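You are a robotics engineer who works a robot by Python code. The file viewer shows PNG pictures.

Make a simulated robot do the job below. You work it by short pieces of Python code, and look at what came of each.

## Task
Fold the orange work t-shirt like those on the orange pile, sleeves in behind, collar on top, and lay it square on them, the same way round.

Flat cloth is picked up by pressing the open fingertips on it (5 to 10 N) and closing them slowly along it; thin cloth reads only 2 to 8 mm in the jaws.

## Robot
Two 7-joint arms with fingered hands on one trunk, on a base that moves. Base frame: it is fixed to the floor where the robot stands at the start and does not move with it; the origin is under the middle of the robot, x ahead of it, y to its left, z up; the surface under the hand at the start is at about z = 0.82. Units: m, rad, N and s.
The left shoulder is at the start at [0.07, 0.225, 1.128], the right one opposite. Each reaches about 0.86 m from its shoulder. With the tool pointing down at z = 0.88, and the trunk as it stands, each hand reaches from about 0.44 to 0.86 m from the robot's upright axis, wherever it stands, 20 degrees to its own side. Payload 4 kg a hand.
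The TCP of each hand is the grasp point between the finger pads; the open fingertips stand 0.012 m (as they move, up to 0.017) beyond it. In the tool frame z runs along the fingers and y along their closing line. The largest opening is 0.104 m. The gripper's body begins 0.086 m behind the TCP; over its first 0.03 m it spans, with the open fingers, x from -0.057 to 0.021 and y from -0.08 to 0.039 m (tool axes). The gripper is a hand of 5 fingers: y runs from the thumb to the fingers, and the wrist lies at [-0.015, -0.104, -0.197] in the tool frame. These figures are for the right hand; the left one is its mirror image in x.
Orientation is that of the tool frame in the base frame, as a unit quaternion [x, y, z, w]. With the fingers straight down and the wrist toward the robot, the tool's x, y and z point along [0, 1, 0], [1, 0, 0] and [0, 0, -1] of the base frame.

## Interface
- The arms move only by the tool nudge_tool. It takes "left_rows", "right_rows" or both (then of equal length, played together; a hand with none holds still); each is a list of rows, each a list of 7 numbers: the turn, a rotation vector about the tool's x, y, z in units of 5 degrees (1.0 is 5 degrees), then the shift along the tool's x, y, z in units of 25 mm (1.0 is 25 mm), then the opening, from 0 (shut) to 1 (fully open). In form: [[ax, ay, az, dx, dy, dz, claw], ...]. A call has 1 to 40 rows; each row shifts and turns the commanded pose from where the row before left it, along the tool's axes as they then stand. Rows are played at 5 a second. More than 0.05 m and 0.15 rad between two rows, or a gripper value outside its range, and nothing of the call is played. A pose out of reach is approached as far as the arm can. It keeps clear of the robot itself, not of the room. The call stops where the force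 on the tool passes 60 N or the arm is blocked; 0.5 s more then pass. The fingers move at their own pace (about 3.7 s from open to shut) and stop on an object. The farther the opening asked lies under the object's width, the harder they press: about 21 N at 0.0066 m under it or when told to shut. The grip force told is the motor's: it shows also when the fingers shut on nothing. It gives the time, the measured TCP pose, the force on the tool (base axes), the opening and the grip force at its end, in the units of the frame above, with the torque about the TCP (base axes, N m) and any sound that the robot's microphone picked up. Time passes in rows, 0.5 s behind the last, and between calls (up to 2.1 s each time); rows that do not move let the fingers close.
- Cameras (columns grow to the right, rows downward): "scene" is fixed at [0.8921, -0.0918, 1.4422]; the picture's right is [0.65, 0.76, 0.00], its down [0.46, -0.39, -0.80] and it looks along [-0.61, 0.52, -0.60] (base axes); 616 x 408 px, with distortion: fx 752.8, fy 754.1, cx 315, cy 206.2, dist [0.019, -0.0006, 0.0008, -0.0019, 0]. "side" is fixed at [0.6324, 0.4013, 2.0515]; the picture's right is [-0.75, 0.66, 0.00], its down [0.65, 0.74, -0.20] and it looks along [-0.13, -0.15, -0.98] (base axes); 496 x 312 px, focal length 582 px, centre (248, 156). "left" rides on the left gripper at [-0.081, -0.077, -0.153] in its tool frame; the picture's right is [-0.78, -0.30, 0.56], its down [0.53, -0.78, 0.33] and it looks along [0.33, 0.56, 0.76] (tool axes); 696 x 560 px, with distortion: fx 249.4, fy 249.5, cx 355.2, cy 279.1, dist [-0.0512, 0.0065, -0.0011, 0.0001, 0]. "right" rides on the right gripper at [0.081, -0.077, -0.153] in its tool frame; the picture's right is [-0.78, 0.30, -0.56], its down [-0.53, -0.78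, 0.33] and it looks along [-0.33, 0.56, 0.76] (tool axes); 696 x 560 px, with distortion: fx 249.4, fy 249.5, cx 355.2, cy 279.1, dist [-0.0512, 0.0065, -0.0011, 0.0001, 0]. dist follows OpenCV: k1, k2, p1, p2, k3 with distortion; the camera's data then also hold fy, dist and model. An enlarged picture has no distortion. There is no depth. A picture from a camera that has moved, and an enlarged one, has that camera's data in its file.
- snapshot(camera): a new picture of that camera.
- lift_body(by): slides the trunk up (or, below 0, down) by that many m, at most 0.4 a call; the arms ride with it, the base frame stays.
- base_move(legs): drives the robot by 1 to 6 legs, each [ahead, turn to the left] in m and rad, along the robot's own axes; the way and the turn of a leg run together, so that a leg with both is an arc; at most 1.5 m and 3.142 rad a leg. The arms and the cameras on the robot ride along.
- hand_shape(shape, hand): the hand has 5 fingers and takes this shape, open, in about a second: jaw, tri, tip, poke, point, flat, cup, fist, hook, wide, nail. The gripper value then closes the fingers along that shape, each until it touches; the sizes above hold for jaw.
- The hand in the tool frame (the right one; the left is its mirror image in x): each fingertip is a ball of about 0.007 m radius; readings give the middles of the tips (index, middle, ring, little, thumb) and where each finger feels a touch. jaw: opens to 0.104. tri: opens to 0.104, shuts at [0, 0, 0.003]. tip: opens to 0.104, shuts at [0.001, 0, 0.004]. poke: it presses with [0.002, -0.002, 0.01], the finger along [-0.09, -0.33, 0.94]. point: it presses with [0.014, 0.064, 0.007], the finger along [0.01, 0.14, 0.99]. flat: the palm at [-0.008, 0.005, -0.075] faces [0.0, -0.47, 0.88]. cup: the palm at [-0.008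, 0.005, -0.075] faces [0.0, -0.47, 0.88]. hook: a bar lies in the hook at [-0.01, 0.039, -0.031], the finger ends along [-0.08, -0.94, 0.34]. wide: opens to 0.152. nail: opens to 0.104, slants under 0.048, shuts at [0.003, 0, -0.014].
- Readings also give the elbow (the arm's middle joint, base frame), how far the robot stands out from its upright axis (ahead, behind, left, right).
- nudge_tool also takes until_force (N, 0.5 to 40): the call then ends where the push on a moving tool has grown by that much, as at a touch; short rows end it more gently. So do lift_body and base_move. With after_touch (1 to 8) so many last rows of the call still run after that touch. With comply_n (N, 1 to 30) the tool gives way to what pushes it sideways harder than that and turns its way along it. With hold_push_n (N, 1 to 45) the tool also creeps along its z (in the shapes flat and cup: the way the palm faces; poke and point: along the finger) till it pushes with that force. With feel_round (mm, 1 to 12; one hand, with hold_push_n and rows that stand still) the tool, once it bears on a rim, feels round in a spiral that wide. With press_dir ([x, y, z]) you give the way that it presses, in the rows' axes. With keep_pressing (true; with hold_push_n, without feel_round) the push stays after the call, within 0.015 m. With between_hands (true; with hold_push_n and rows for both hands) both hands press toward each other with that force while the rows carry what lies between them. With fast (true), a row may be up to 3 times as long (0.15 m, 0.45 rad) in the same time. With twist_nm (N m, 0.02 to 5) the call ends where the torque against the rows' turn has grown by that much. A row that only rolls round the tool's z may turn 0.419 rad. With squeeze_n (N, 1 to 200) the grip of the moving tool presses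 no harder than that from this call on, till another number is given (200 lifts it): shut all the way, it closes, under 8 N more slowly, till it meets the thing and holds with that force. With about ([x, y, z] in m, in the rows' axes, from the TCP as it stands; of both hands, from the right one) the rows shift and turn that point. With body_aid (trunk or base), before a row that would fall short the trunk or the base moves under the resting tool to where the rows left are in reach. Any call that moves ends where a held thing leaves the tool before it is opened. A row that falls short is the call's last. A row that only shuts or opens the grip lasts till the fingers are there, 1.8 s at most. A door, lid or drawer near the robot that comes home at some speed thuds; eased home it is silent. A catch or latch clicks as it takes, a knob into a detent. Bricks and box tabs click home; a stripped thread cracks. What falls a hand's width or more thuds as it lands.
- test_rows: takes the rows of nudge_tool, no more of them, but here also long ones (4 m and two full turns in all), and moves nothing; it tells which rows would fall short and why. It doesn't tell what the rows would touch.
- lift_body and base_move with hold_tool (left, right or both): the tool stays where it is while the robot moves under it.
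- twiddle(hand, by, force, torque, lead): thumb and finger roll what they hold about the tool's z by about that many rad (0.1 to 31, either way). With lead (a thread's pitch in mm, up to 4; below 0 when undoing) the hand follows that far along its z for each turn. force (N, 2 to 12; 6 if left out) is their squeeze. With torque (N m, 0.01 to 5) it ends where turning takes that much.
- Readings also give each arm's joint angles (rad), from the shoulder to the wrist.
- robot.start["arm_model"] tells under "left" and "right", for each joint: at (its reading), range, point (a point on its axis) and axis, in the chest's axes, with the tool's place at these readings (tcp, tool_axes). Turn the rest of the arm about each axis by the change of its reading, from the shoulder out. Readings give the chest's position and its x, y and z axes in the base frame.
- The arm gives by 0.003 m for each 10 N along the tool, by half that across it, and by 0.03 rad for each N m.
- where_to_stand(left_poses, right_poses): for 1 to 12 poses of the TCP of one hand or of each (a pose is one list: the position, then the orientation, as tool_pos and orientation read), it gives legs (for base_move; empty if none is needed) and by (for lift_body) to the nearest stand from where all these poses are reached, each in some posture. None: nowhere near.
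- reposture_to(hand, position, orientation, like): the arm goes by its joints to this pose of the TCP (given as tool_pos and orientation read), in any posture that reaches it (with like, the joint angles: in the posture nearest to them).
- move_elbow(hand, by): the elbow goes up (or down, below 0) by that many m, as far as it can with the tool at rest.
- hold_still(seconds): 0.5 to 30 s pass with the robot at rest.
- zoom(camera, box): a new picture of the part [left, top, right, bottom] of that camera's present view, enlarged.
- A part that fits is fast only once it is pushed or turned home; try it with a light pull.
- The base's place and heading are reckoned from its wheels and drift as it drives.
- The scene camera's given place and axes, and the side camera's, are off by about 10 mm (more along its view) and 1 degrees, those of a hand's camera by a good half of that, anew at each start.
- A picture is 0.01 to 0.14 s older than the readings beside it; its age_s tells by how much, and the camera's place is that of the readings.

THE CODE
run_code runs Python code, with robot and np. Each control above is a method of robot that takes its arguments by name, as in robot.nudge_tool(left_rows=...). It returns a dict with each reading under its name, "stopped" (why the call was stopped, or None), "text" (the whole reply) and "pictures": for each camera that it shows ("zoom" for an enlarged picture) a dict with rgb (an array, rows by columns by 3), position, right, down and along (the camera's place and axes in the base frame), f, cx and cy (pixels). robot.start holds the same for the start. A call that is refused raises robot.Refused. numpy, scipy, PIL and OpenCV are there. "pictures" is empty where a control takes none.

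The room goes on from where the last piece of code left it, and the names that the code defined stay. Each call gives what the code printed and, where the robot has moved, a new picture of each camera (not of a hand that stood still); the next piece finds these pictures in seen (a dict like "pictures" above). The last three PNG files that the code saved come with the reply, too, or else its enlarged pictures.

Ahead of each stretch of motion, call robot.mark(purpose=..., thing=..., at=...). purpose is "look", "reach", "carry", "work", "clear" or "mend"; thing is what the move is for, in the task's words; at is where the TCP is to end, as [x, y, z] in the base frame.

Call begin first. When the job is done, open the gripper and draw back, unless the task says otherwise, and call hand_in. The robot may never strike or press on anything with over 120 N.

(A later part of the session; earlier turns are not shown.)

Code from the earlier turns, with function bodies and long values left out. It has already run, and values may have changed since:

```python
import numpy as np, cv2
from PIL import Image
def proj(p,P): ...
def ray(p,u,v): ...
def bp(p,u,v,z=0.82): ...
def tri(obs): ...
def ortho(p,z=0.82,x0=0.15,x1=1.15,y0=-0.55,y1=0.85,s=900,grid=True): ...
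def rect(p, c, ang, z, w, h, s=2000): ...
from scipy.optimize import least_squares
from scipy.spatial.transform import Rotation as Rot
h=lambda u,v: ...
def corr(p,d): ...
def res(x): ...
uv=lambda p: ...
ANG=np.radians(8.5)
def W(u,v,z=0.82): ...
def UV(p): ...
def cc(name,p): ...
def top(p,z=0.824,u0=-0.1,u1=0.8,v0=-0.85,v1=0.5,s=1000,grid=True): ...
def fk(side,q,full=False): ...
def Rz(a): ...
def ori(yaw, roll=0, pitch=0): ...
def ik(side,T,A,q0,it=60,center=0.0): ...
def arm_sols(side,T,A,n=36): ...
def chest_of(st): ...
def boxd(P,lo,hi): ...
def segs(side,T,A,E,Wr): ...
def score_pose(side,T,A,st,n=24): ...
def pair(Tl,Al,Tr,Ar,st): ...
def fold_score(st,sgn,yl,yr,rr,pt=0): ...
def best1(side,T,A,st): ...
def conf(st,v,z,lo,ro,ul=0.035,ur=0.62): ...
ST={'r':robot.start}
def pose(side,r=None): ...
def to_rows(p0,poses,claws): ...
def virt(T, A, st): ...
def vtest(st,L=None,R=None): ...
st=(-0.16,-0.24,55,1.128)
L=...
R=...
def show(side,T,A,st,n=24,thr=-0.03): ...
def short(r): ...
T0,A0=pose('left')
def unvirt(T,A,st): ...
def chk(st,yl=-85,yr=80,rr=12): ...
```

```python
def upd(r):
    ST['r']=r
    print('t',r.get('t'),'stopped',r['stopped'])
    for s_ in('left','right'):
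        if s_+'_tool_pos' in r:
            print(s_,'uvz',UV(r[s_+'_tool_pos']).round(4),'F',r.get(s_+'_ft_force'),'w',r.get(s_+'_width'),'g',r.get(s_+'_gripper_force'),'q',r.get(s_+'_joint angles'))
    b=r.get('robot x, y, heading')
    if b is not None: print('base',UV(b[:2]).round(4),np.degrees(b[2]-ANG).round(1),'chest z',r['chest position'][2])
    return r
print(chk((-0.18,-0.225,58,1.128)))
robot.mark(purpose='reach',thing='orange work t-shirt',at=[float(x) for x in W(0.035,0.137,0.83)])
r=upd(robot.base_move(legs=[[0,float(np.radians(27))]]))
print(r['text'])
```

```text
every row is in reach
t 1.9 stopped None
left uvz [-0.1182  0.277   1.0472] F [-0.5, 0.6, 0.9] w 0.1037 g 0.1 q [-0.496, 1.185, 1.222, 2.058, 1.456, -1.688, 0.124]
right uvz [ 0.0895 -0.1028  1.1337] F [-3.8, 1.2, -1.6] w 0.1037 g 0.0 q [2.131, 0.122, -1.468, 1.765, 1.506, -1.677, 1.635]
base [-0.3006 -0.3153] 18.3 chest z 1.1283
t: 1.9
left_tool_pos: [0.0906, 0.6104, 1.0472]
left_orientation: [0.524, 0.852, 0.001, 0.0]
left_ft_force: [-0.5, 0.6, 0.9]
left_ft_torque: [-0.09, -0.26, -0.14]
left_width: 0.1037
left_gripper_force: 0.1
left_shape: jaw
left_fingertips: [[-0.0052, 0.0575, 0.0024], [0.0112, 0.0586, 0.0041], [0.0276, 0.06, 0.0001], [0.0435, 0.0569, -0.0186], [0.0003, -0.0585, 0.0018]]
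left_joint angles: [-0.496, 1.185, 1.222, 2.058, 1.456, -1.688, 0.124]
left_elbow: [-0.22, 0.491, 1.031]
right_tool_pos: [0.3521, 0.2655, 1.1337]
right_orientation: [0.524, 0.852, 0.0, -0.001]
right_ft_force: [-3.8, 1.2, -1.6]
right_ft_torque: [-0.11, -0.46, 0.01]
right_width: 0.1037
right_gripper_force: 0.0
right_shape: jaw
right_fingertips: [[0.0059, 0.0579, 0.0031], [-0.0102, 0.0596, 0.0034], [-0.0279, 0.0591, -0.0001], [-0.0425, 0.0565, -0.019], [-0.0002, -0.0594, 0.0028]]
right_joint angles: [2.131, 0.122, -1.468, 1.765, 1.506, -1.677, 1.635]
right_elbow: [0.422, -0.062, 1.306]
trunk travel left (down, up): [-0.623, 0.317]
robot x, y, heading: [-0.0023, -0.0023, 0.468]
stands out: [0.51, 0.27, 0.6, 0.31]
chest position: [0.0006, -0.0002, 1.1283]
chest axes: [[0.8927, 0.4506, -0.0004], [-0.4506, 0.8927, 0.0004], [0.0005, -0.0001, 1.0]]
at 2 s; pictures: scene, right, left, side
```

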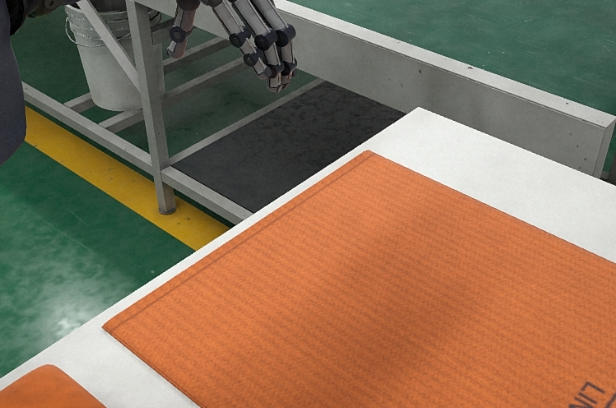

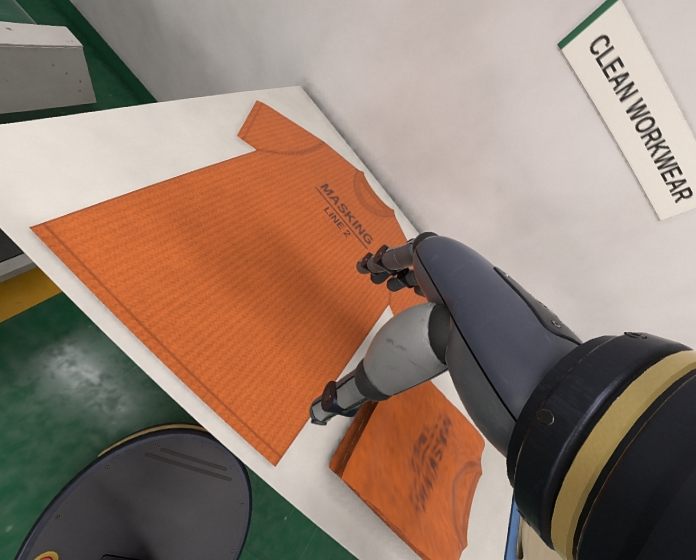

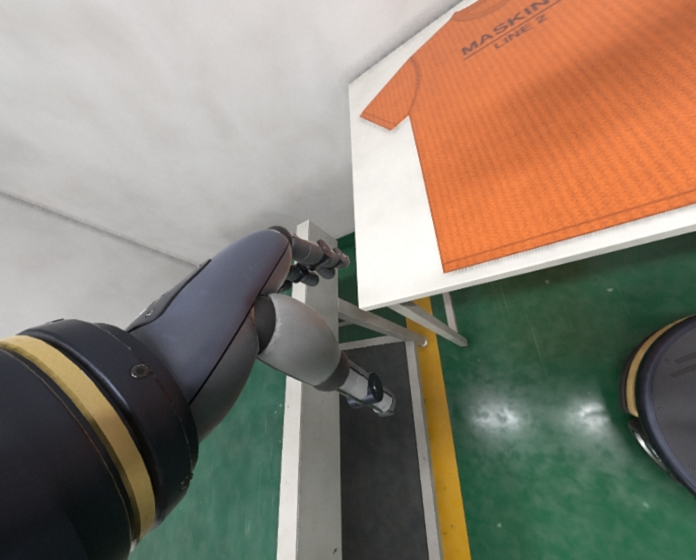

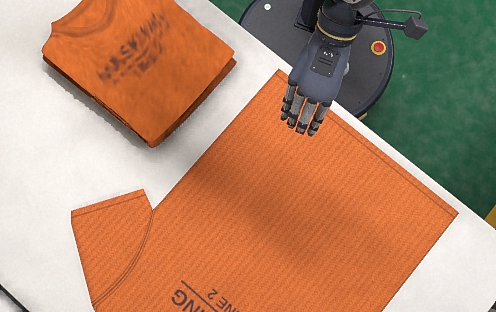

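```python
P1=dict(seen)
r=upd(robot.base_move(legs=[[0.151,float(np.radians(39.7))]]))
print(UV(r['chest position']),np.degrees(np.arctan2(r['chest axes'][0][1],r['chest axes'][0][0])-ANG))
```

```text
t 4.3 stopped None
left uvz [-0.4179  0.348   1.0475] F [-0.4, 0.6, 0.3] w 0.1037 g 0.0 q [-0.494, 1.187, 1.22, 2.059, 1.456, -1.688, 0.126]
right uvz [-0.0161  0.1878  1.1338] F [-1.9, -0.2, -0.8] w 0.1037 g 0.0 q [2.131, 0.122, -1.466, 1.765, 1.506, -1.677, 1.635]
base [-0.1744 -0.2217] 57.6 chest z 1.1283
[-0.17972436 -0.22140345  1.1283    ] 57.895884957085755
at 4 s; pictures: scene, right, left, side
```

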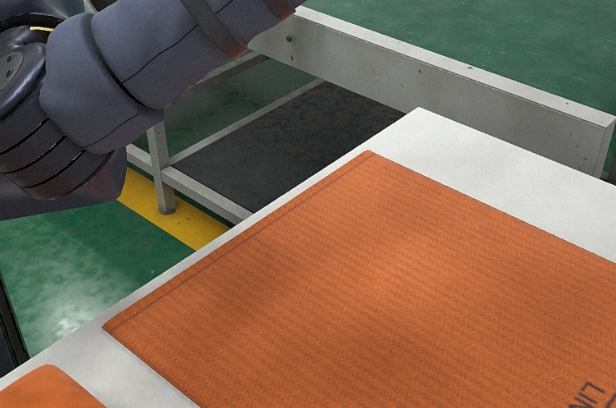

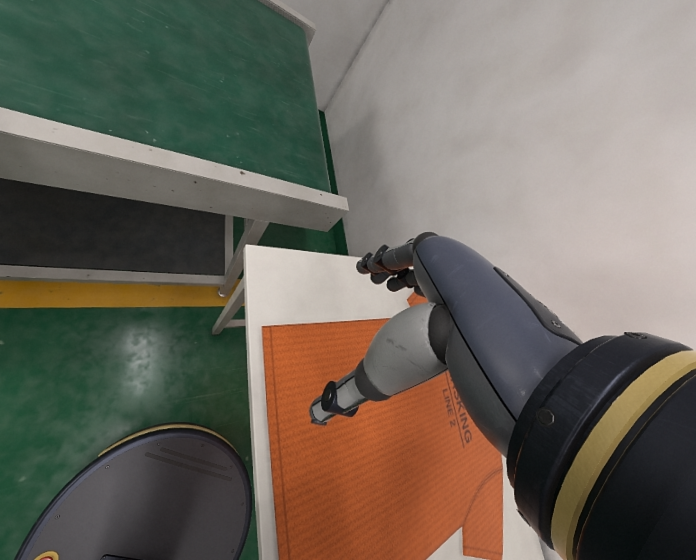

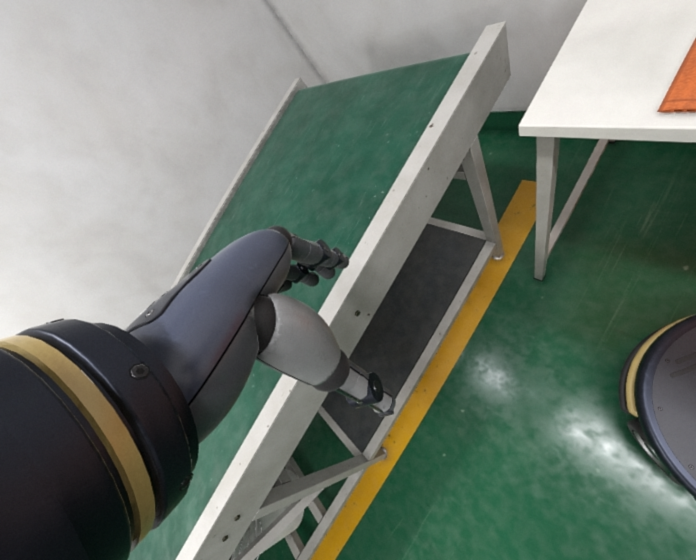

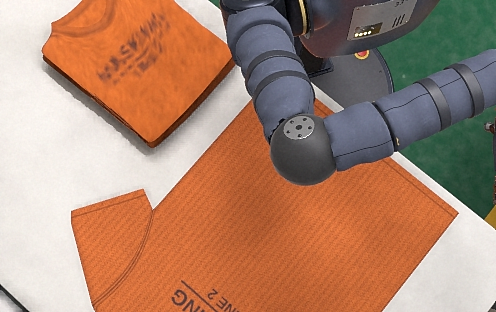

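```python
from scipy.interpolate import PchipInterpolator
def ypr(A):
    R0=np.array([[0,1,0],[1,0,0],[0,0,-1.]])
    f=least_squares(lambda x:(ori(*x)-A).ravel(),[np.degrees(np.arctan2(A[1,1],A[0,1])-ANG),0,0]);return f.x
def state(side):
    T,A=pose(side);return np.r_[UV(T),ypr(A),ST['r'][side+'_width']/0.104]
def path(side,wps,n,ts=None,ease=True,start=None):
    # wps: [u,v,z,yaw,roll,pitch,claw]
    s0=state(side) if start is None else np.array(start,float);K=np.array([s0]+[np.array(w,float) for w in wps])
    ts=np.linspace(0,1,len(K)) if ts is None else np.r_[0,ts]
    t=np.arange(1,n+1)/n
    if ease: t=0.45*t+0.55*(0.5-0.5*np.cos(np.pi*t))
    Q=PchipInterpolator(ts,K)(t)
    return Q
def rows_of(side,Q):
    rows=to_rows(pose(side),[(W(*q[:3]),ori(*q[3:6])) for q in Q],[float(np.clip(q[6],0,1)) for q in Q])
    a=np.array(rows);print(side,len(rows),'max step %.3f m %.3f rad'%(np.linalg.norm(a[:,3:6],axis=1).max()*.025,np.linalg.norm(a[:,:3],axis=1).max()*np.radians(5)))
    return rows
print(state('left').round(3),state('right').round(3))
Image.fromarray(top(cc('right',seen['right']),0.824,-0.1,0.8,-0.45,0.45)).save('t1.png')
Image.fromarray(top(cc('right',P1['right']),0.824,-0.1,0.8,-0.75,0.45)).save('t2.png')
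QL=path('left',[[-0.19,0.33,0.905,20,0,0,.8],[0.035,0.137,0.865,-85,0,0,.6]],28,ts=[.42,1])
QR=path('right',[[0.35,0.13,1.02,70,6,0,.8],[0.625,0.137,0.865,80,12,0,.6]],28,ts=[.5,1])
rl,rr=rows_of('left',QL),rows_of('right',QR)
print(short(robot.test_rows(left_rows=rl,right_rows=rr)))
```

```text
[-4.1800e-01  3.4800e-01  1.0480e+00  5.7959e+01 -2.3000e-02  1.1200e-01
  9.9700e-01] [-1.6000e-02  1.8800e-01  1.1340e+00  5.7847e+01 -8.9000e-02 -1.3600e-01
  9.9700e-01]
left 28 max step 0.026 m 0.137 rad
right 28 max step 0.033 m 0.021 rad
left hand would fall short: row 23, 24, 25, 26, 27, 28 (row 23: joint 1, 2 at its end (1 is at the shoulder); short by 0.02 m and 0.122 rad; another posture of the arm reaches the last pose; with body_aid the robot looks for a place from which the rows are in reach)
at 4 s; pictures: scene, side, t1.png, t2.png
```

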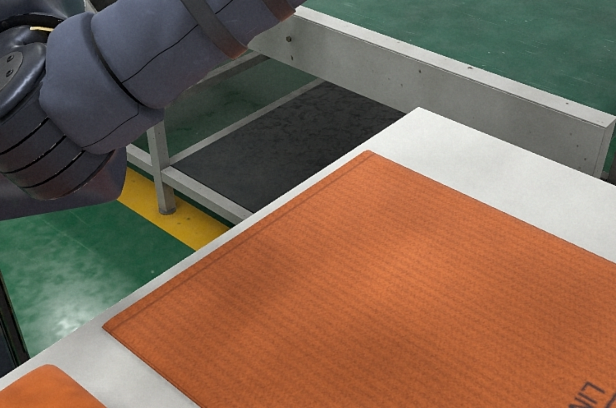

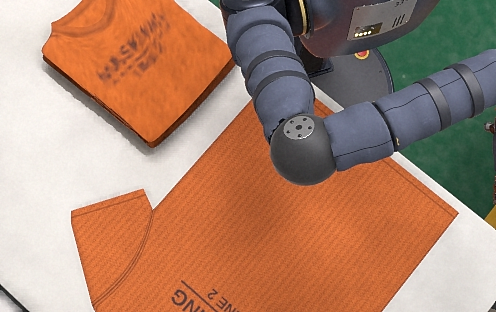

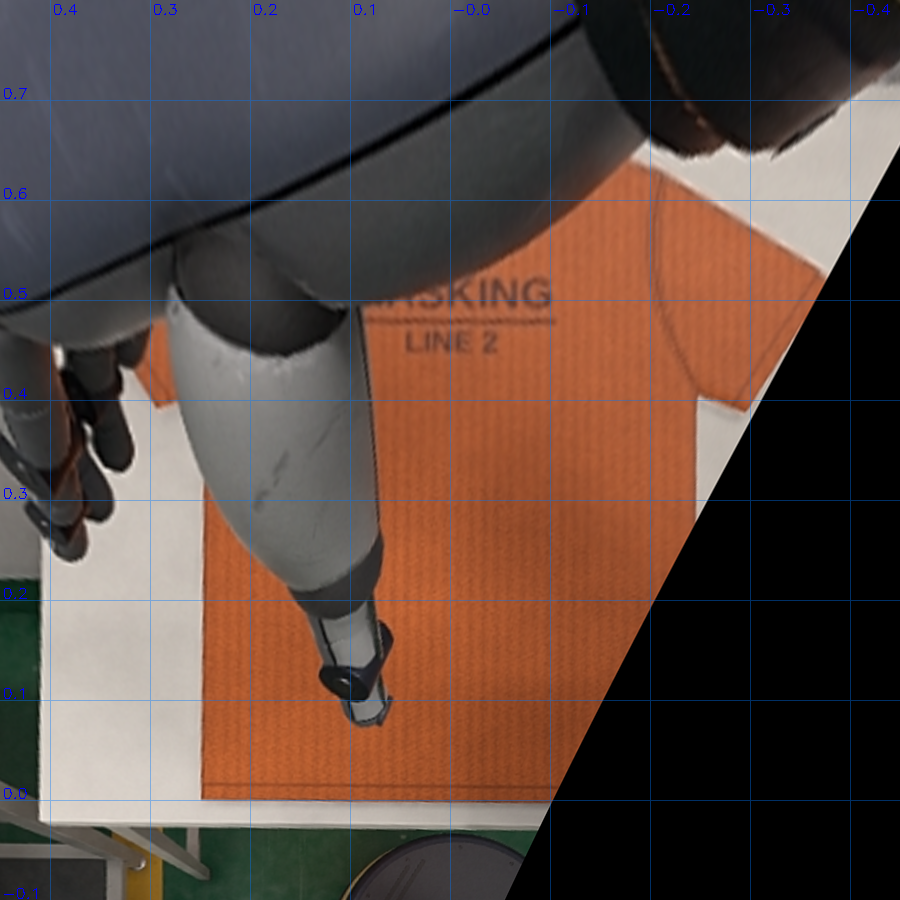

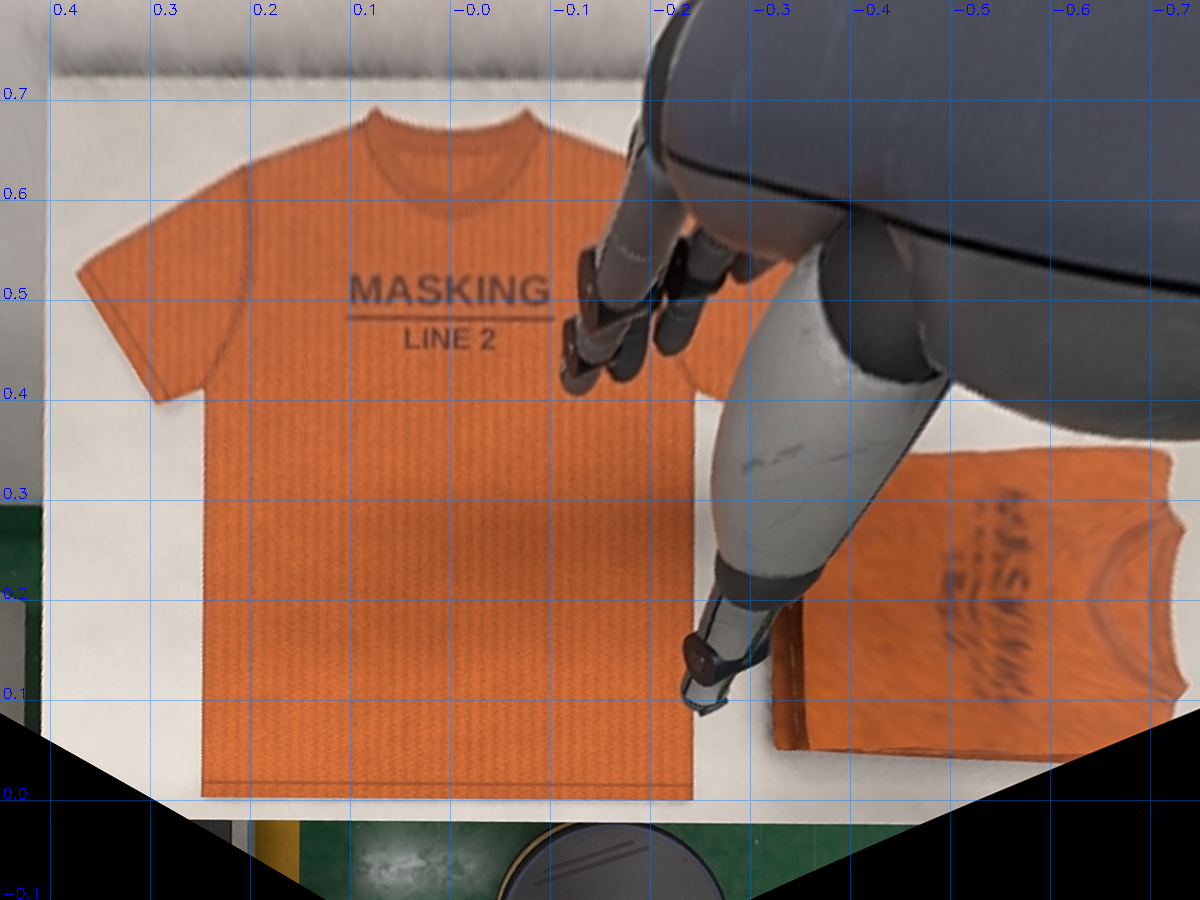

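```python
for via,tv in[([-0.19,0.36,0.89,28,0,0,.8],.4),([-0.17,0.36,0.88,10,0,0,.8],.45),([-0.12,0.3,0.88,20,0,0,.8],.45),([-0.08,0.27,0.88,10,0,0,.8],.5),([-0.2,0.38,0.87,30,0,0,.8],.35),([-0.1,0.34,0.89,20,0,0,.8],.45),([-0.05,0.25,0.89,20,0,0,.8],.5)]:
    QL=path('left',[via,[0.035,0.137,0.865,-85,0,0,.6]],32,ts=[tv,1])
    print(via,short(robot.test_rows(left_rows=rows_of('left',QL)))[:200])
```

```text
left 32 max step 0.024 m 0.128 rad
[-0.19, 0.36, 0.89, 28, 0, 0, 0.8] left hand would fall short: row 26, 27, 28, 29, 30, 31, 32 (row 26: joint 1, 2 at its end (1 is at the shoulder); short by 0.019 m and 0.122 rad; another posture of the arm reaches the last pose; with
left 32 max step 0.024 m 0.113 rad
[-0.17, 0.36, 0.88, 10, 0, 0, 0.8] left hand would fall short: row 25, 26, 27, 28, 29, 30, 31, 32 (row 25: joint 1, 2 at its end (1 is at the shoulder); short by 0.011 m and 0.052 rad; another posture of the arm reaches the last pose; 
left 32 max step 0.028 m 0.126 rad
[-0.12, 0.3, 0.88, 20, 0, 0, 0.8] left hand would fall short: row 24, 25, 26, 27, 28, 29, 30, 31, 32 (row 24: joint 1, 2 at its end (1 is at the shoulder); short by 0.003 m and 0.017 rad; another posture of the arm reaches the last po
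left 32 max step 0.029 m 0.122 rad
[-0.08, 0.27, 0.88, 10, 0, 0, 0.8] left hand would fall short: row 24, 25, 26, 27, 28, 29, 30, 31, 32 (row 24: joint 1, 2 at its end (1 is at the shoulder); short by 0.011 m and 0.105 rad; another posture of the arm reaches the last po
left 32 max step 0.028 m 0.122 rad
[-0.2, 0.38, 0.87, 30, 0, 0, 0.8] left hand would fall short: row 25, 26, 27, 28, 29, 30, 31, 32 (row 25: joint 1, 2 at its end (1 is at the shoulder); short by 0.016 m and 0.105 rad; another posture of the arm reaches the last pose; 
left 32 max step 0.029 m 0.126 rad
[-0.1, 0.34, 0.89, 20, 0, 0, 0.8] left hand would fall short: row 24, 25, 26, 27, 28, 29, 30, 31, 32 (row 24: joint 1, 2 at its end (1 is at the shoulder); short by 0.018 m and 0.122 rad; another posture of the arm reaches the last po
left 32 max step 0.032 m 0.137 rad
[-0.05, 0.25, 0.89, 20, 0, 0, 0.8] left hand would fall short: row 24, 25, 26, 27, 28, 29, 30, 31, 32 (row 24: joint 1, 2 at its end (1 is at the shoulder); short by 0.008 m and 0.105 rad; another posture of the arm reaches the last po
at 4 s; pictures: scene, side
```

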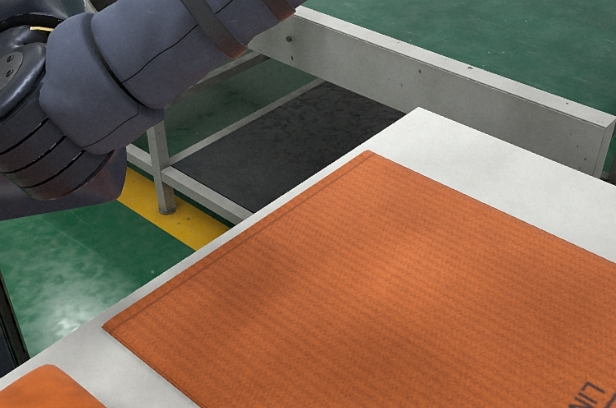

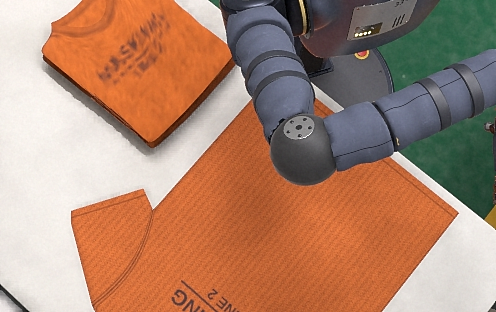

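```python
def cur_st():
    r=ST['r'];c=UV(r['chest position']);return (c[0],c[1],np.degrees(np.arctan2(r['chest axes'][0][1],r['chest axes'][0][0])-ANG),c[2])
stn=cur_st();print(stn)
Tg,Ag=W(0.035,0.137,0.885),ori(-85)
show('left',Tg,Ag,stn)
so=score_pose('left',Tg,Ag,stn);qg=min(so,key=lambda s:abs(s[1]-np.radians(75)))[2]
q0=np.array(ST['r']['left_joint angles']);c,Rc=chest_of(stn)
for t in np.linspace(0,1,11):
    T,A,pts,_=fk('left',q0+(qg-q0)*t,True);print(round(t,1),UV(c+Rc@T).round(3),'elbow',UV(c+Rc@pts[3]).round(2),(Rc@A)[:,2].round(2))
```

```text
(np.float64(-0.1797243579392275), np.float64(-0.22140344826831393), np.float64(57.895884957085755), np.float64(1.1283))
   ph 45 [ 0.95  0.23 -0.86  1.61  1.6  -1.91 -1.22] m 0.10 cl 0.038 L 0.472 E [ 0.34  0.29 -0.18]
   ph 60 [ 1.11  0.34 -1.09  1.61  1.77 -1.71 -1.25] m 0.29 cl 0.050 L 0.472 E [ 0.36  0.32 -0.13]
   ph 75 [ 1.3   0.4  -1.34  1.61  1.95 -1.53 -1.3 ] m 0.48 cl 0.058 L 0.472 E [ 0.37  0.34 -0.08]
   ph 90 [ 1.49  0.42 -1.61  1.61  2.13 -1.35 -1.39] m 0.65 cl 0.061 L 0.472 E [ 0.38  0.34 -0.02]
   ph 105 [ 1.69  0.39 -1.87  1.61  2.35 -1.2  -1.51] m 0.52 cl 0.058 L 0.472 E [0.38 0.33 0.03]
   ph 120 [ 1.87  0.31 -2.12  1.61  2.59 -1.08 -1.68] m 0.27 cl 0.051 L 0.472 E [0.38 0.31 0.08]
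0.0 [-0.417  0.348  1.048] elbow [-0.62  0.09  1.03] [ 0.  0. -1.]
0.1 [-0.389  0.345  1.001] elbow [-0.61  0.09  1.  ] [ 0.07 -0.08 -0.99]
0.2 [-0.343  0.34   0.961] elbow [-0.58  0.11  0.97] [ 0.13 -0.14 -0.98]
0.3 [-0.284  0.329  0.933] elbow [-0.55  0.12  0.94] [ 0.18 -0.19 -0.96]
0.4 [-0.218  0.312  0.916] elbow [-0.51  0.15  0.93] [ 0.2  -0.23 -0.95]
0.5 [-0.15   0.287  0.909] elbow [-0.47  0.17  0.92] [ 0.21 -0.25 -0.94]
0.6 [-0.088  0.255  0.909] elbow [-0.43  0.2   0.93] [ 0.2  -0.25 -0.95]
0.7 [-0.036  0.217  0.91 ] elbow [-0.39  0.23  0.94] [ 0.17 -0.23 -0.96]
0.8 [0.002 0.18  0.908] elbow [-0.34  0.25  0.97] [ 0.13 -0.18 -0.98]
0.9 [0.026 0.151 0.899] elbow [-0.3   0.26  1.  ] [ 0.07 -0.11 -0.99]
1.0 [0.035 0.137 0.885] elbow [-0.27  0.27  1.05] [-0.  0. -1.]
at 4 s; pictures: none, as the robot has not moved
```

```python
QR=path('right',[[0.35,0.13,1.02,70,6,0,.8],[0.625,0.137,0.865,80,12,0,.6]],22,ts=[.5,1])
robot.mark(purpose='reach',thing='orange work t-shirt, left shoulder',at=[float(x) for x in W(0.625,0.137,0.835)])
r=upd(robot.nudge_tool(right_rows=rows_of('right',QR)))
print(r['right_fingertips'])
if r['stopped'] is None:
    robot.mark(purpose='reach',thing='orange work t-shirt, hem',at=[float(x) for x in W(0.035,0.137,0.835)])
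    r=upd(robot.reposture_to(hand='left',position=[float(x) for x in Tg],orientation=[float(x) for x in Rot.from_matrix(Ag).as_quat()],like=[float(x) for x in qg]))
    print(r['text'][:300])
```

```text
right 22 max step 0.042 m 0.027 rad
t 9.1 stopped None
left uvz [-0.4183  0.3482  1.047 ] F [-0.2, 0.4, 0.9] w 0.1037 g 0.2 q [-0.496, 1.185, 1.218, 2.059, 1.454, -1.688, 0.124]
right uvz [0.6246 0.1388 0.8645] F [-0.6, 1.6, -0.1] w 0.0612 g 0.1 q [1.417, 0.737, -1.464, 0.564, 1.754, -0.836, -0.74]
base [-0.1744 -0.2218] 57.6 chest z 1.1291
[[0.006, 0.0396, 0.0045], [-0.011, 0.0389, 0.0038], [-0.0271, 0.0386, -0.0001], [-0.0427, 0.0411, -0.0122], [-0.0001, -0.0387, 0.0029]]
t 13.8 stopped None
left uvz [0.0347 0.1372 0.8851] F [-0.1, 2.0, 1.3] w 0.1037 g 0.1 q [1.258, 0.389, -1.286, 1.611, 1.909, -1.567, -1.285]
right uvz [0.6249 0.1382 0.8648] F [-2.3, -0.3, -0.2] w 0.0612 g 0.0 q [1.421, 0.74, -1.468, 0.571, 1.751, -0.836, -0.731]
base [-0.1744 -0.2218] 57.6 chest z 1.1274
t: 13.8
left_tool_pos: [0.2625, 0.4948, 0.8851]
left_orientation: [0.993, 0.118, -0.001, -0.001]
left_ft_force: [-0.1, 2.0, 1.3]
left_ft_torque: [0.01, 0.01, -0.05]
left_width: 0.1037
left_gripper_force: 0.1
left_shape: jaw
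left_fingertips: [[-0.0052, 0.0575, 0.0024], [0.0112, 0.0586, 0.0041], [0.02
at 14 s; pictures: scene, right, left, side
```

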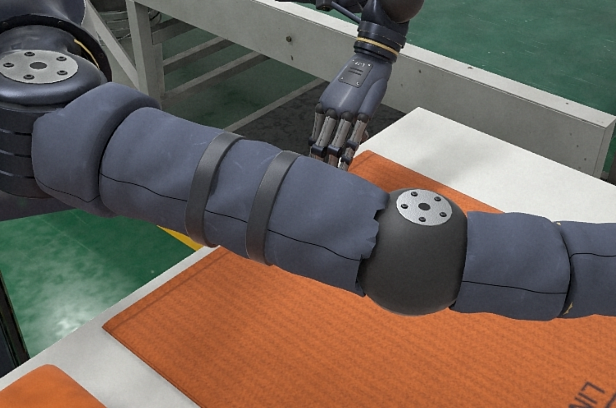

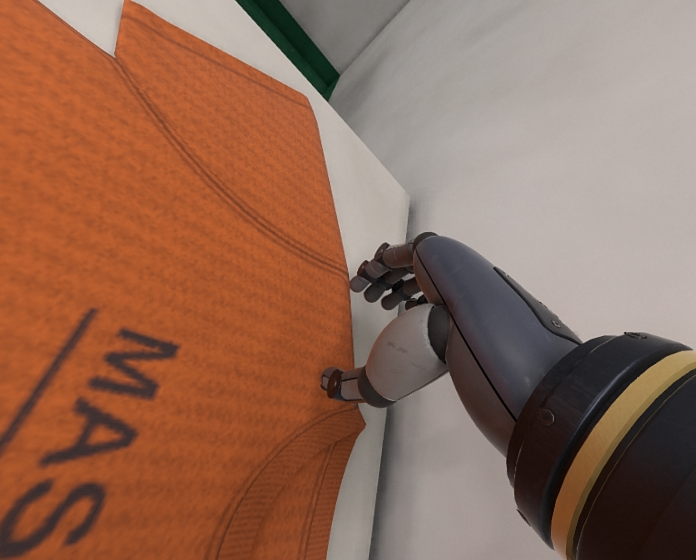

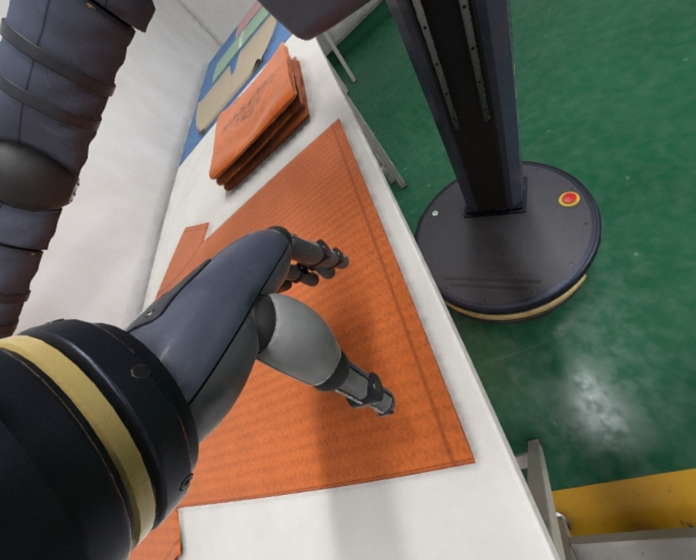

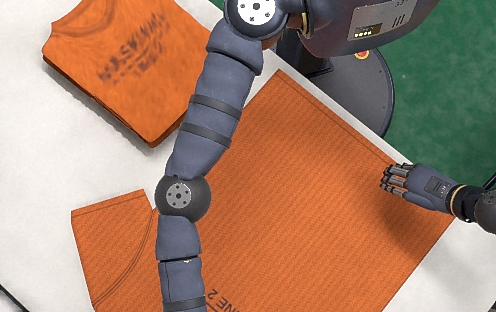

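```python
def tips_at(side,q,w):
    sg=1 if side=='right' else -1;y=w/2+0.008
    loc=np.array([[.006*sg,y,.004],[-.011*sg,y,.004],[-.027*sg,y,0],[0,-y,.003]])
    return np.array([UV(W(*q[:3])+ori(*q[3:6])@l) for l in loc])
def top_pts(p,pts,z,u0,u1,v0,v1,s):
    im=top(p,z,u0,u1,v0,v1,s).copy()
    for t in pts: cv2.circle(im,(int((v1-t[1])*s),int((u1-t[0])*s)),int(.007*s),(0,255,0),1)
    return im
gR=[0.622,0.137,0.836,80,12,0];gL=[0.035,0.137,0.836,-85,0,0]
a=top_pts(cc('right',seen['right']),tips_at('right',gR,.062),0.825,0.45,0.75,0.0,0.4,1700)
b=top_pts(cc('left',seen['left']),tips_at('left',gL,.062),0.825,-0.08,0.22,-0.1,0.3,1700)
Image.fromarray(np.hstack([a,b])).save('t1.png')
def lrows(side,Q): return to_rows(pose(side),[(W(*q[:3]),ori(*q[3:6])) for q in Q],[0.5]*len(Q))
for vt in(-0.10,-0.115,-0.13):
  for top_l in([0.035,vt,1.065,-80,0,0],[0.035,vt,1.065,-85,0,-12]):
    print(vt,top_l,short(robot.test_rows(left_rows=lrows('left',[gL,[0.035,0.109,0.834,-85,0,0],top_l,[0.035,0.109,0.836,-85,0,0],[0.035,-0.137,0.834,-85,0,0]]),right_rows=lrows('right',[gR,[0.622,0.109,0.834,80,12,0],[0.625,vt,1.07,80,12,0],[0.625,0.109,0.836,80,12,0],[0.622,-0.137,0.834,80,12,0]])))[:200])
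```

```text
-0.1 [0.035, -0.1, 1.065, -80, 0, 0] every row is in reach
-0.1 [0.035, -0.1, 1.065, -85, 0, -12] every row is in reach
-0.115 [0.035, -0.115, 1.065, -80, 0, 0] every row is in reach
-0.115 [0.035, -0.115, 1.065, -85, 0, -12] every row is in reach
-0.13 [0.035, -0.13, 1.065, -80, 0, 0] every row is in reach
-0.13 [0.035, -0.13, 1.065, -85, 0, -12] left hand would fall short: row 3 (row 3: the arm would meet the robot's body; short by 0.004 m and 0.0 rad; another posture of the arm reaches the last pose; with body_aid the robot looks for a place
at 14 s; pictures: scene, side, t1.png
```

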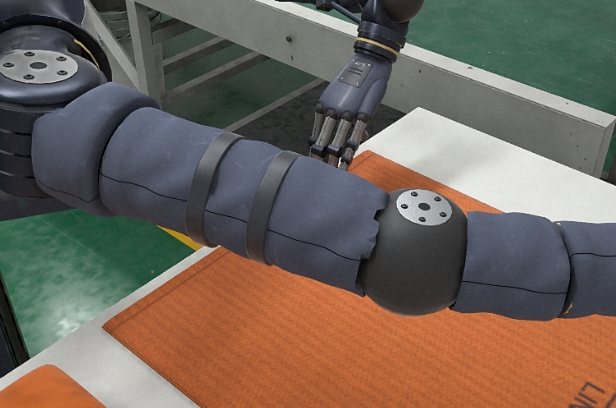

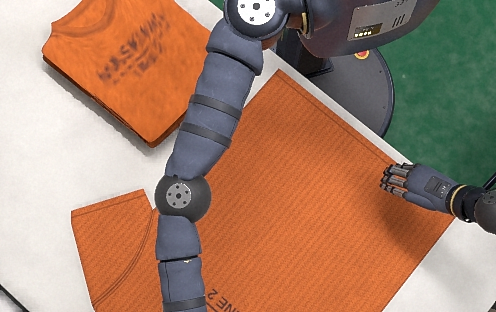

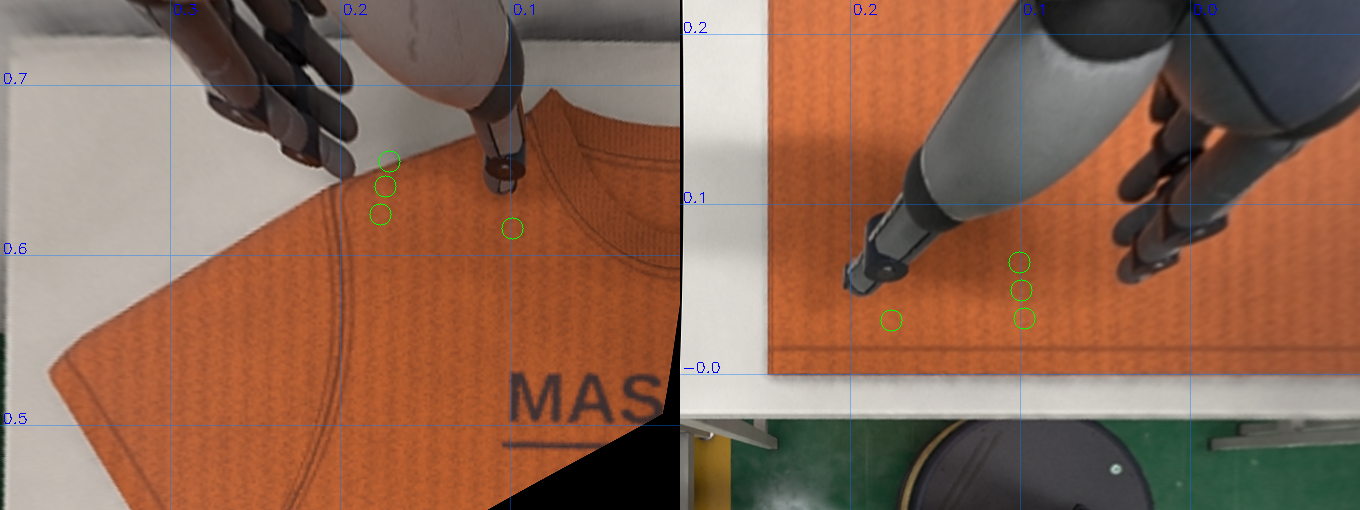

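```python
robot.mark(purpose='reach',thing='orange work t-shirt, left fold line',at=[float(x) for x in W(0.033,0.140,0.834)])
QL=path('left',[[0.033,0.140,0.843,-87,3,0,.6]],9);QR=path('right',[[0.622,0.140,0.843,82,10,0,.6]],9)
r=upd(robot.nudge_tool(left_rows=rows_of('left',QL),right_rows=rows_of('right',QR)))
still=lambda c,n:[[0,0,0,0,0,0,c]]*n
r=upd(robot.nudge_tool(left_rows=still(.6,6),right_rows=still(.6,6),hold_push_n=7))
print(r['text'])
```

```text
left 9 max step 0.006 m 0.009 rad
right 9 max step 0.003 m 0.007 rad
t 16.1 stopped None
left uvz [0.0334 0.14   0.8428] F [-0.2, 0.2, 2.1] w 0.0614 g 0.1 q [1.215, 0.354, -1.347, 1.524, 1.883, -1.574, -1.367]
right uvz [0.6212 0.1403 0.8431] F [-1.4, -0.6, -0.7] w 0.0608 g 0.1 q [1.379, 0.665, -1.398, 0.408, 1.826, -0.878, -0.894]
base [-0.1744 -0.2218] 57.6 chest z 1.1278
t 17.8 stopped None
left uvz [0.032  0.1386 0.8361] F [0.0, 0.3, 1.8] w 0.0619 g 0.0 q [1.203, 0.356, -1.353, 1.522, 1.873, -1.567, -1.375]
right uvz [0.6243 0.1403 0.8337] F [-2.5, -0.7, 5.7] w 0.0619 g 0.1 q [1.36, 0.621, -1.36, 0.311, 1.852, -0.873, -0.974]
base [-0.1745 -0.2218] 57.6 chest z 1.1278
t: 17.8
left_tool_pos: [0.2596, 0.4957, 0.8361]
left_orientation: [0.995, 0.099, -0.025, 0.005]
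left_ft_force: [0.0, 0.3, 1.8]
left_mean force: [0.03, 0.62, 2.25]
left_ft_torque: [0.26, -0.11, -0.08]
left_width: 0.0619
left_gripper_force: 0.0
left_shape: jaw
left_fingertips: [[-0.0062, 0.0381, 0.0047], [0.0108, 0.0378, 0.0039], [0.0266, 0.0384, 0.0002], [0.0433, 0.0402, -0.012], [-0.0001, -0.0395, 0.0028]]
left_joint angles: [1.203, 0.356, -1.353, 1.522, 1.873, -1.567, -1.375]
left_elbow: [-0.045, 0.573, 1.018]
right_tool_pos: [0.8451, 0.585, 0.8337]
right_orientation: [-0.005, 0.996, 0.006, 0.086]
right_ft_force: [-2.5, -0.7, 5.7]
right_mean force: [-1.68, 0.2, 2.21]
right_ft_torque: [0.1, -0.11, -0.05]
right_width: 0.0619
right_gripper_force: 0.1
right_shape: jaw
right_fingertips: [[0.0058, 0.0374, 0.0047], [-0.011, 0.0389, 0.0038], [-0.0271, 0.0386, -0.0001], [-0.0427, 0.0411, -0.0122], [-0.0001, -0.0387, 0.0029]]
right_joint angles: [1.36, 0.621, -1.36, 0.311, 1.852, -0.873, -0.974]
right_elbow: [0.608, 0.264, 1.073]
left joints allow a turn about the tool's z of: [1.92, -3.84]
right joints allow a turn about the tool's z of: [0.0, 0.0]
trunk travel left (down, up): [-0.623, 0.317]
robot x, y, heading: [0.1086, 0.1088, 1.153]
stands out: [0.8, 0.27, 0.39, 0.57]
chest position: [0.1021, 0.1077, 1.1278]
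chest axes: [[0.4003, 0.9164, 0.001], [-0.9164, 0.4003, -0.0006], [-0.001, -0.0007, 1.0]]
at 18 s; pictures: scene, right, left, side
```

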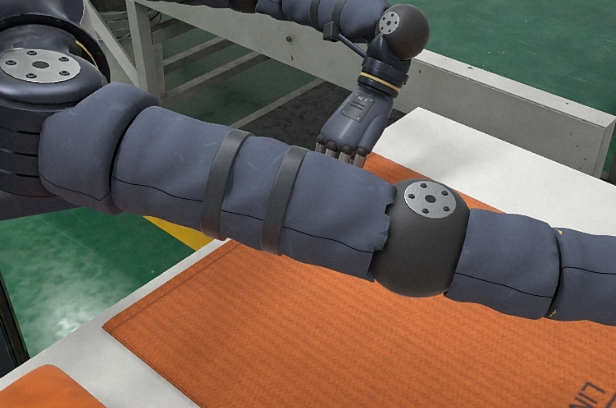

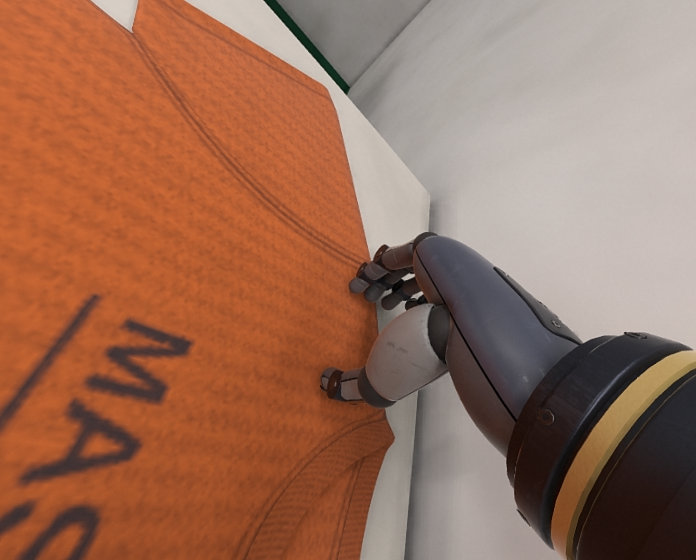

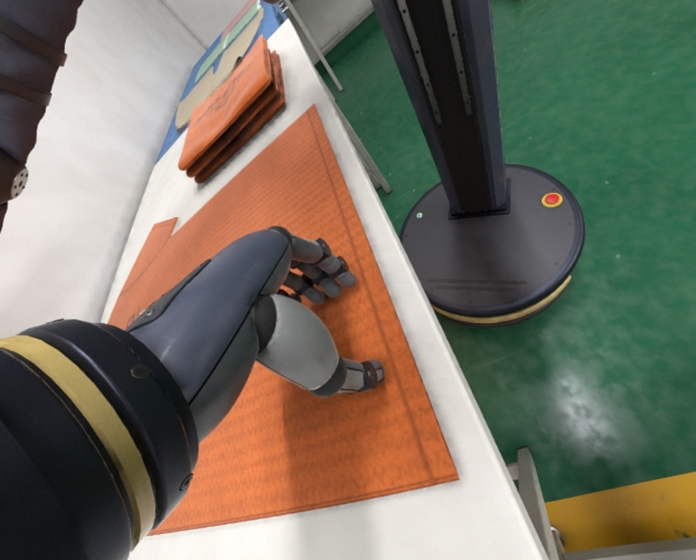

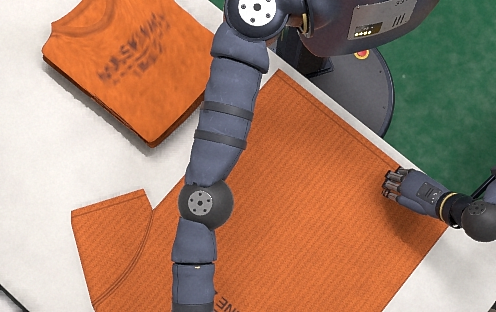

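```python
r=upd(robot.nudge_tool(left_rows=still(.6,6),right_rows=still(.6,6),hold_push_n=8))
print([ (k,v) for k,v in r.items() if 'touch' in k or 'mean' in k or 'feel' in k or 'push' in k])
```

```text
t 19.5 stopped None
left uvz [0.0323 0.139  0.8332] F [-1.3, -0.9, 8.7] w 0.0623 g 0.1 q [1.197, 0.354, -1.353, 1.517, 1.869, -1.566, -1.384]
right uvz [0.6241 0.1413 0.8333] F [-1.7, -0.7, 6.1] w 0.0401 g 1.0 q [1.363, 0.604, -1.356, 0.283, 1.854, -0.878, -0.99]
base [-0.1744 -0.2218] 57.6 chest z 1.1278
[('left_mean force', [-0.77, -0.57, 6.08]), ('right_mean force', [-1.38, -0.21, 6.89])]
at 19 s; pictures: scene, right, side
```

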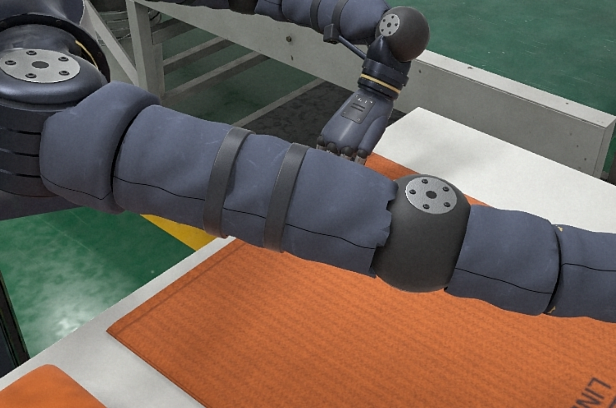

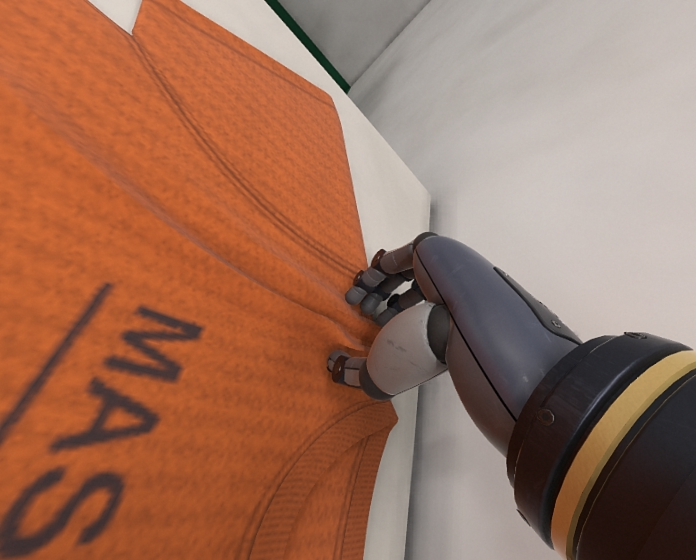

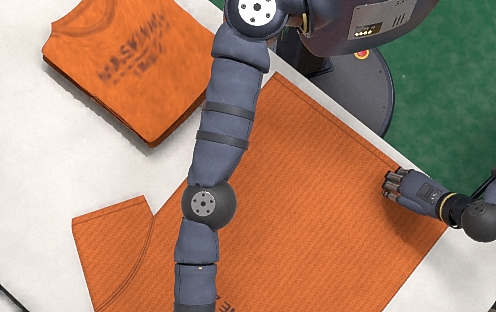

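```python
print(r['text'])
sl=robot.snapshot(camera='left')['pictures']['left']
Image.fromarray(top(cc('side',seen['side']),0.824,-0.1,0.8,-0.45,0.45)).save('t1.png')
z=robot.zoom(camera='right',box=[250,220,450,440])
Image.fromarray(z['pictures']['zoom']['rgb']).save('t2.png');Image.fromarray(sl['rgb']).save('t3.png')
```

```text
t: 19.5
left_tool_pos: [0.2598, 0.4962, 0.8332]
left_orientation: [0.995, 0.099, -0.023, 0.006]
left_ft_force: [-1.3, -0.9, 8.7]
left_mean force: [-0.77, -0.57, 6.08]
left_ft_torque: [0.35, -0.23, -0.04]
left_width: 0.0623
left_gripper_force: 0.1
left_shape: jaw
left_fingertips: [[-0.0062, 0.0381, 0.0047], [0.0108, 0.0378, 0.0039], [0.0266, 0.0384, 0.0002], [0.0433, 0.0402, -0.012], [-0.0001, -0.0395, 0.0028]]
left_joint angles: [1.197, 0.354, -1.353, 1.517, 1.869, -1.566, -1.384]
left_elbow: [-0.045, 0.572, 1.017]
right_tool_pos: [0.8448, 0.5859, 0.8333]
right_orientation: [-0.004, 0.996, 0.004, 0.087]
right_ft_force: [-1.7, -0.7, 6.1]
right_mean force: [-1.38, -0.21, 6.89]
right_ft_torque: [0.18, -0.02, 0.07]
right_width: 0.0401
right_gripper_force: 1.0
right_shape: jaw
right_fingertips: [[0.0052, 0.0254, 0.0029], [-0.0092, 0.0259, 0.0042], [-0.0283, 0.0219, 0.0], [-0.042, 0.0243, -0.0118], [0.0, -0.027, 0.0027]]
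right_joint angles: [1.363, 0.604, -1.356, 0.283, 1.854, -0.878, -0.99]
right_elbow: [0.605, 0.268, 1.074]
left joints allow a turn about the tool's z of: [1.92, -3.84]
right joints allow a turn about the tool's z of: [0.0, 0.0]
trunk travel left (down, up): [-0.623, 0.317]
robot x, y, heading: [0.1087, 0.1088, 1.153]
stands out: [0.8, 0.27, 0.39, 0.57]
chest position: [0.102, 0.1075, 1.1278]
chest axes: [[0.4, 0.9165, 0.0012], [-0.9165, 0.4, -0.0006], [-0.0011, -0.0009, 1.0]]
at 20 s; pictures: t1.png, t2.png, t3.png
```

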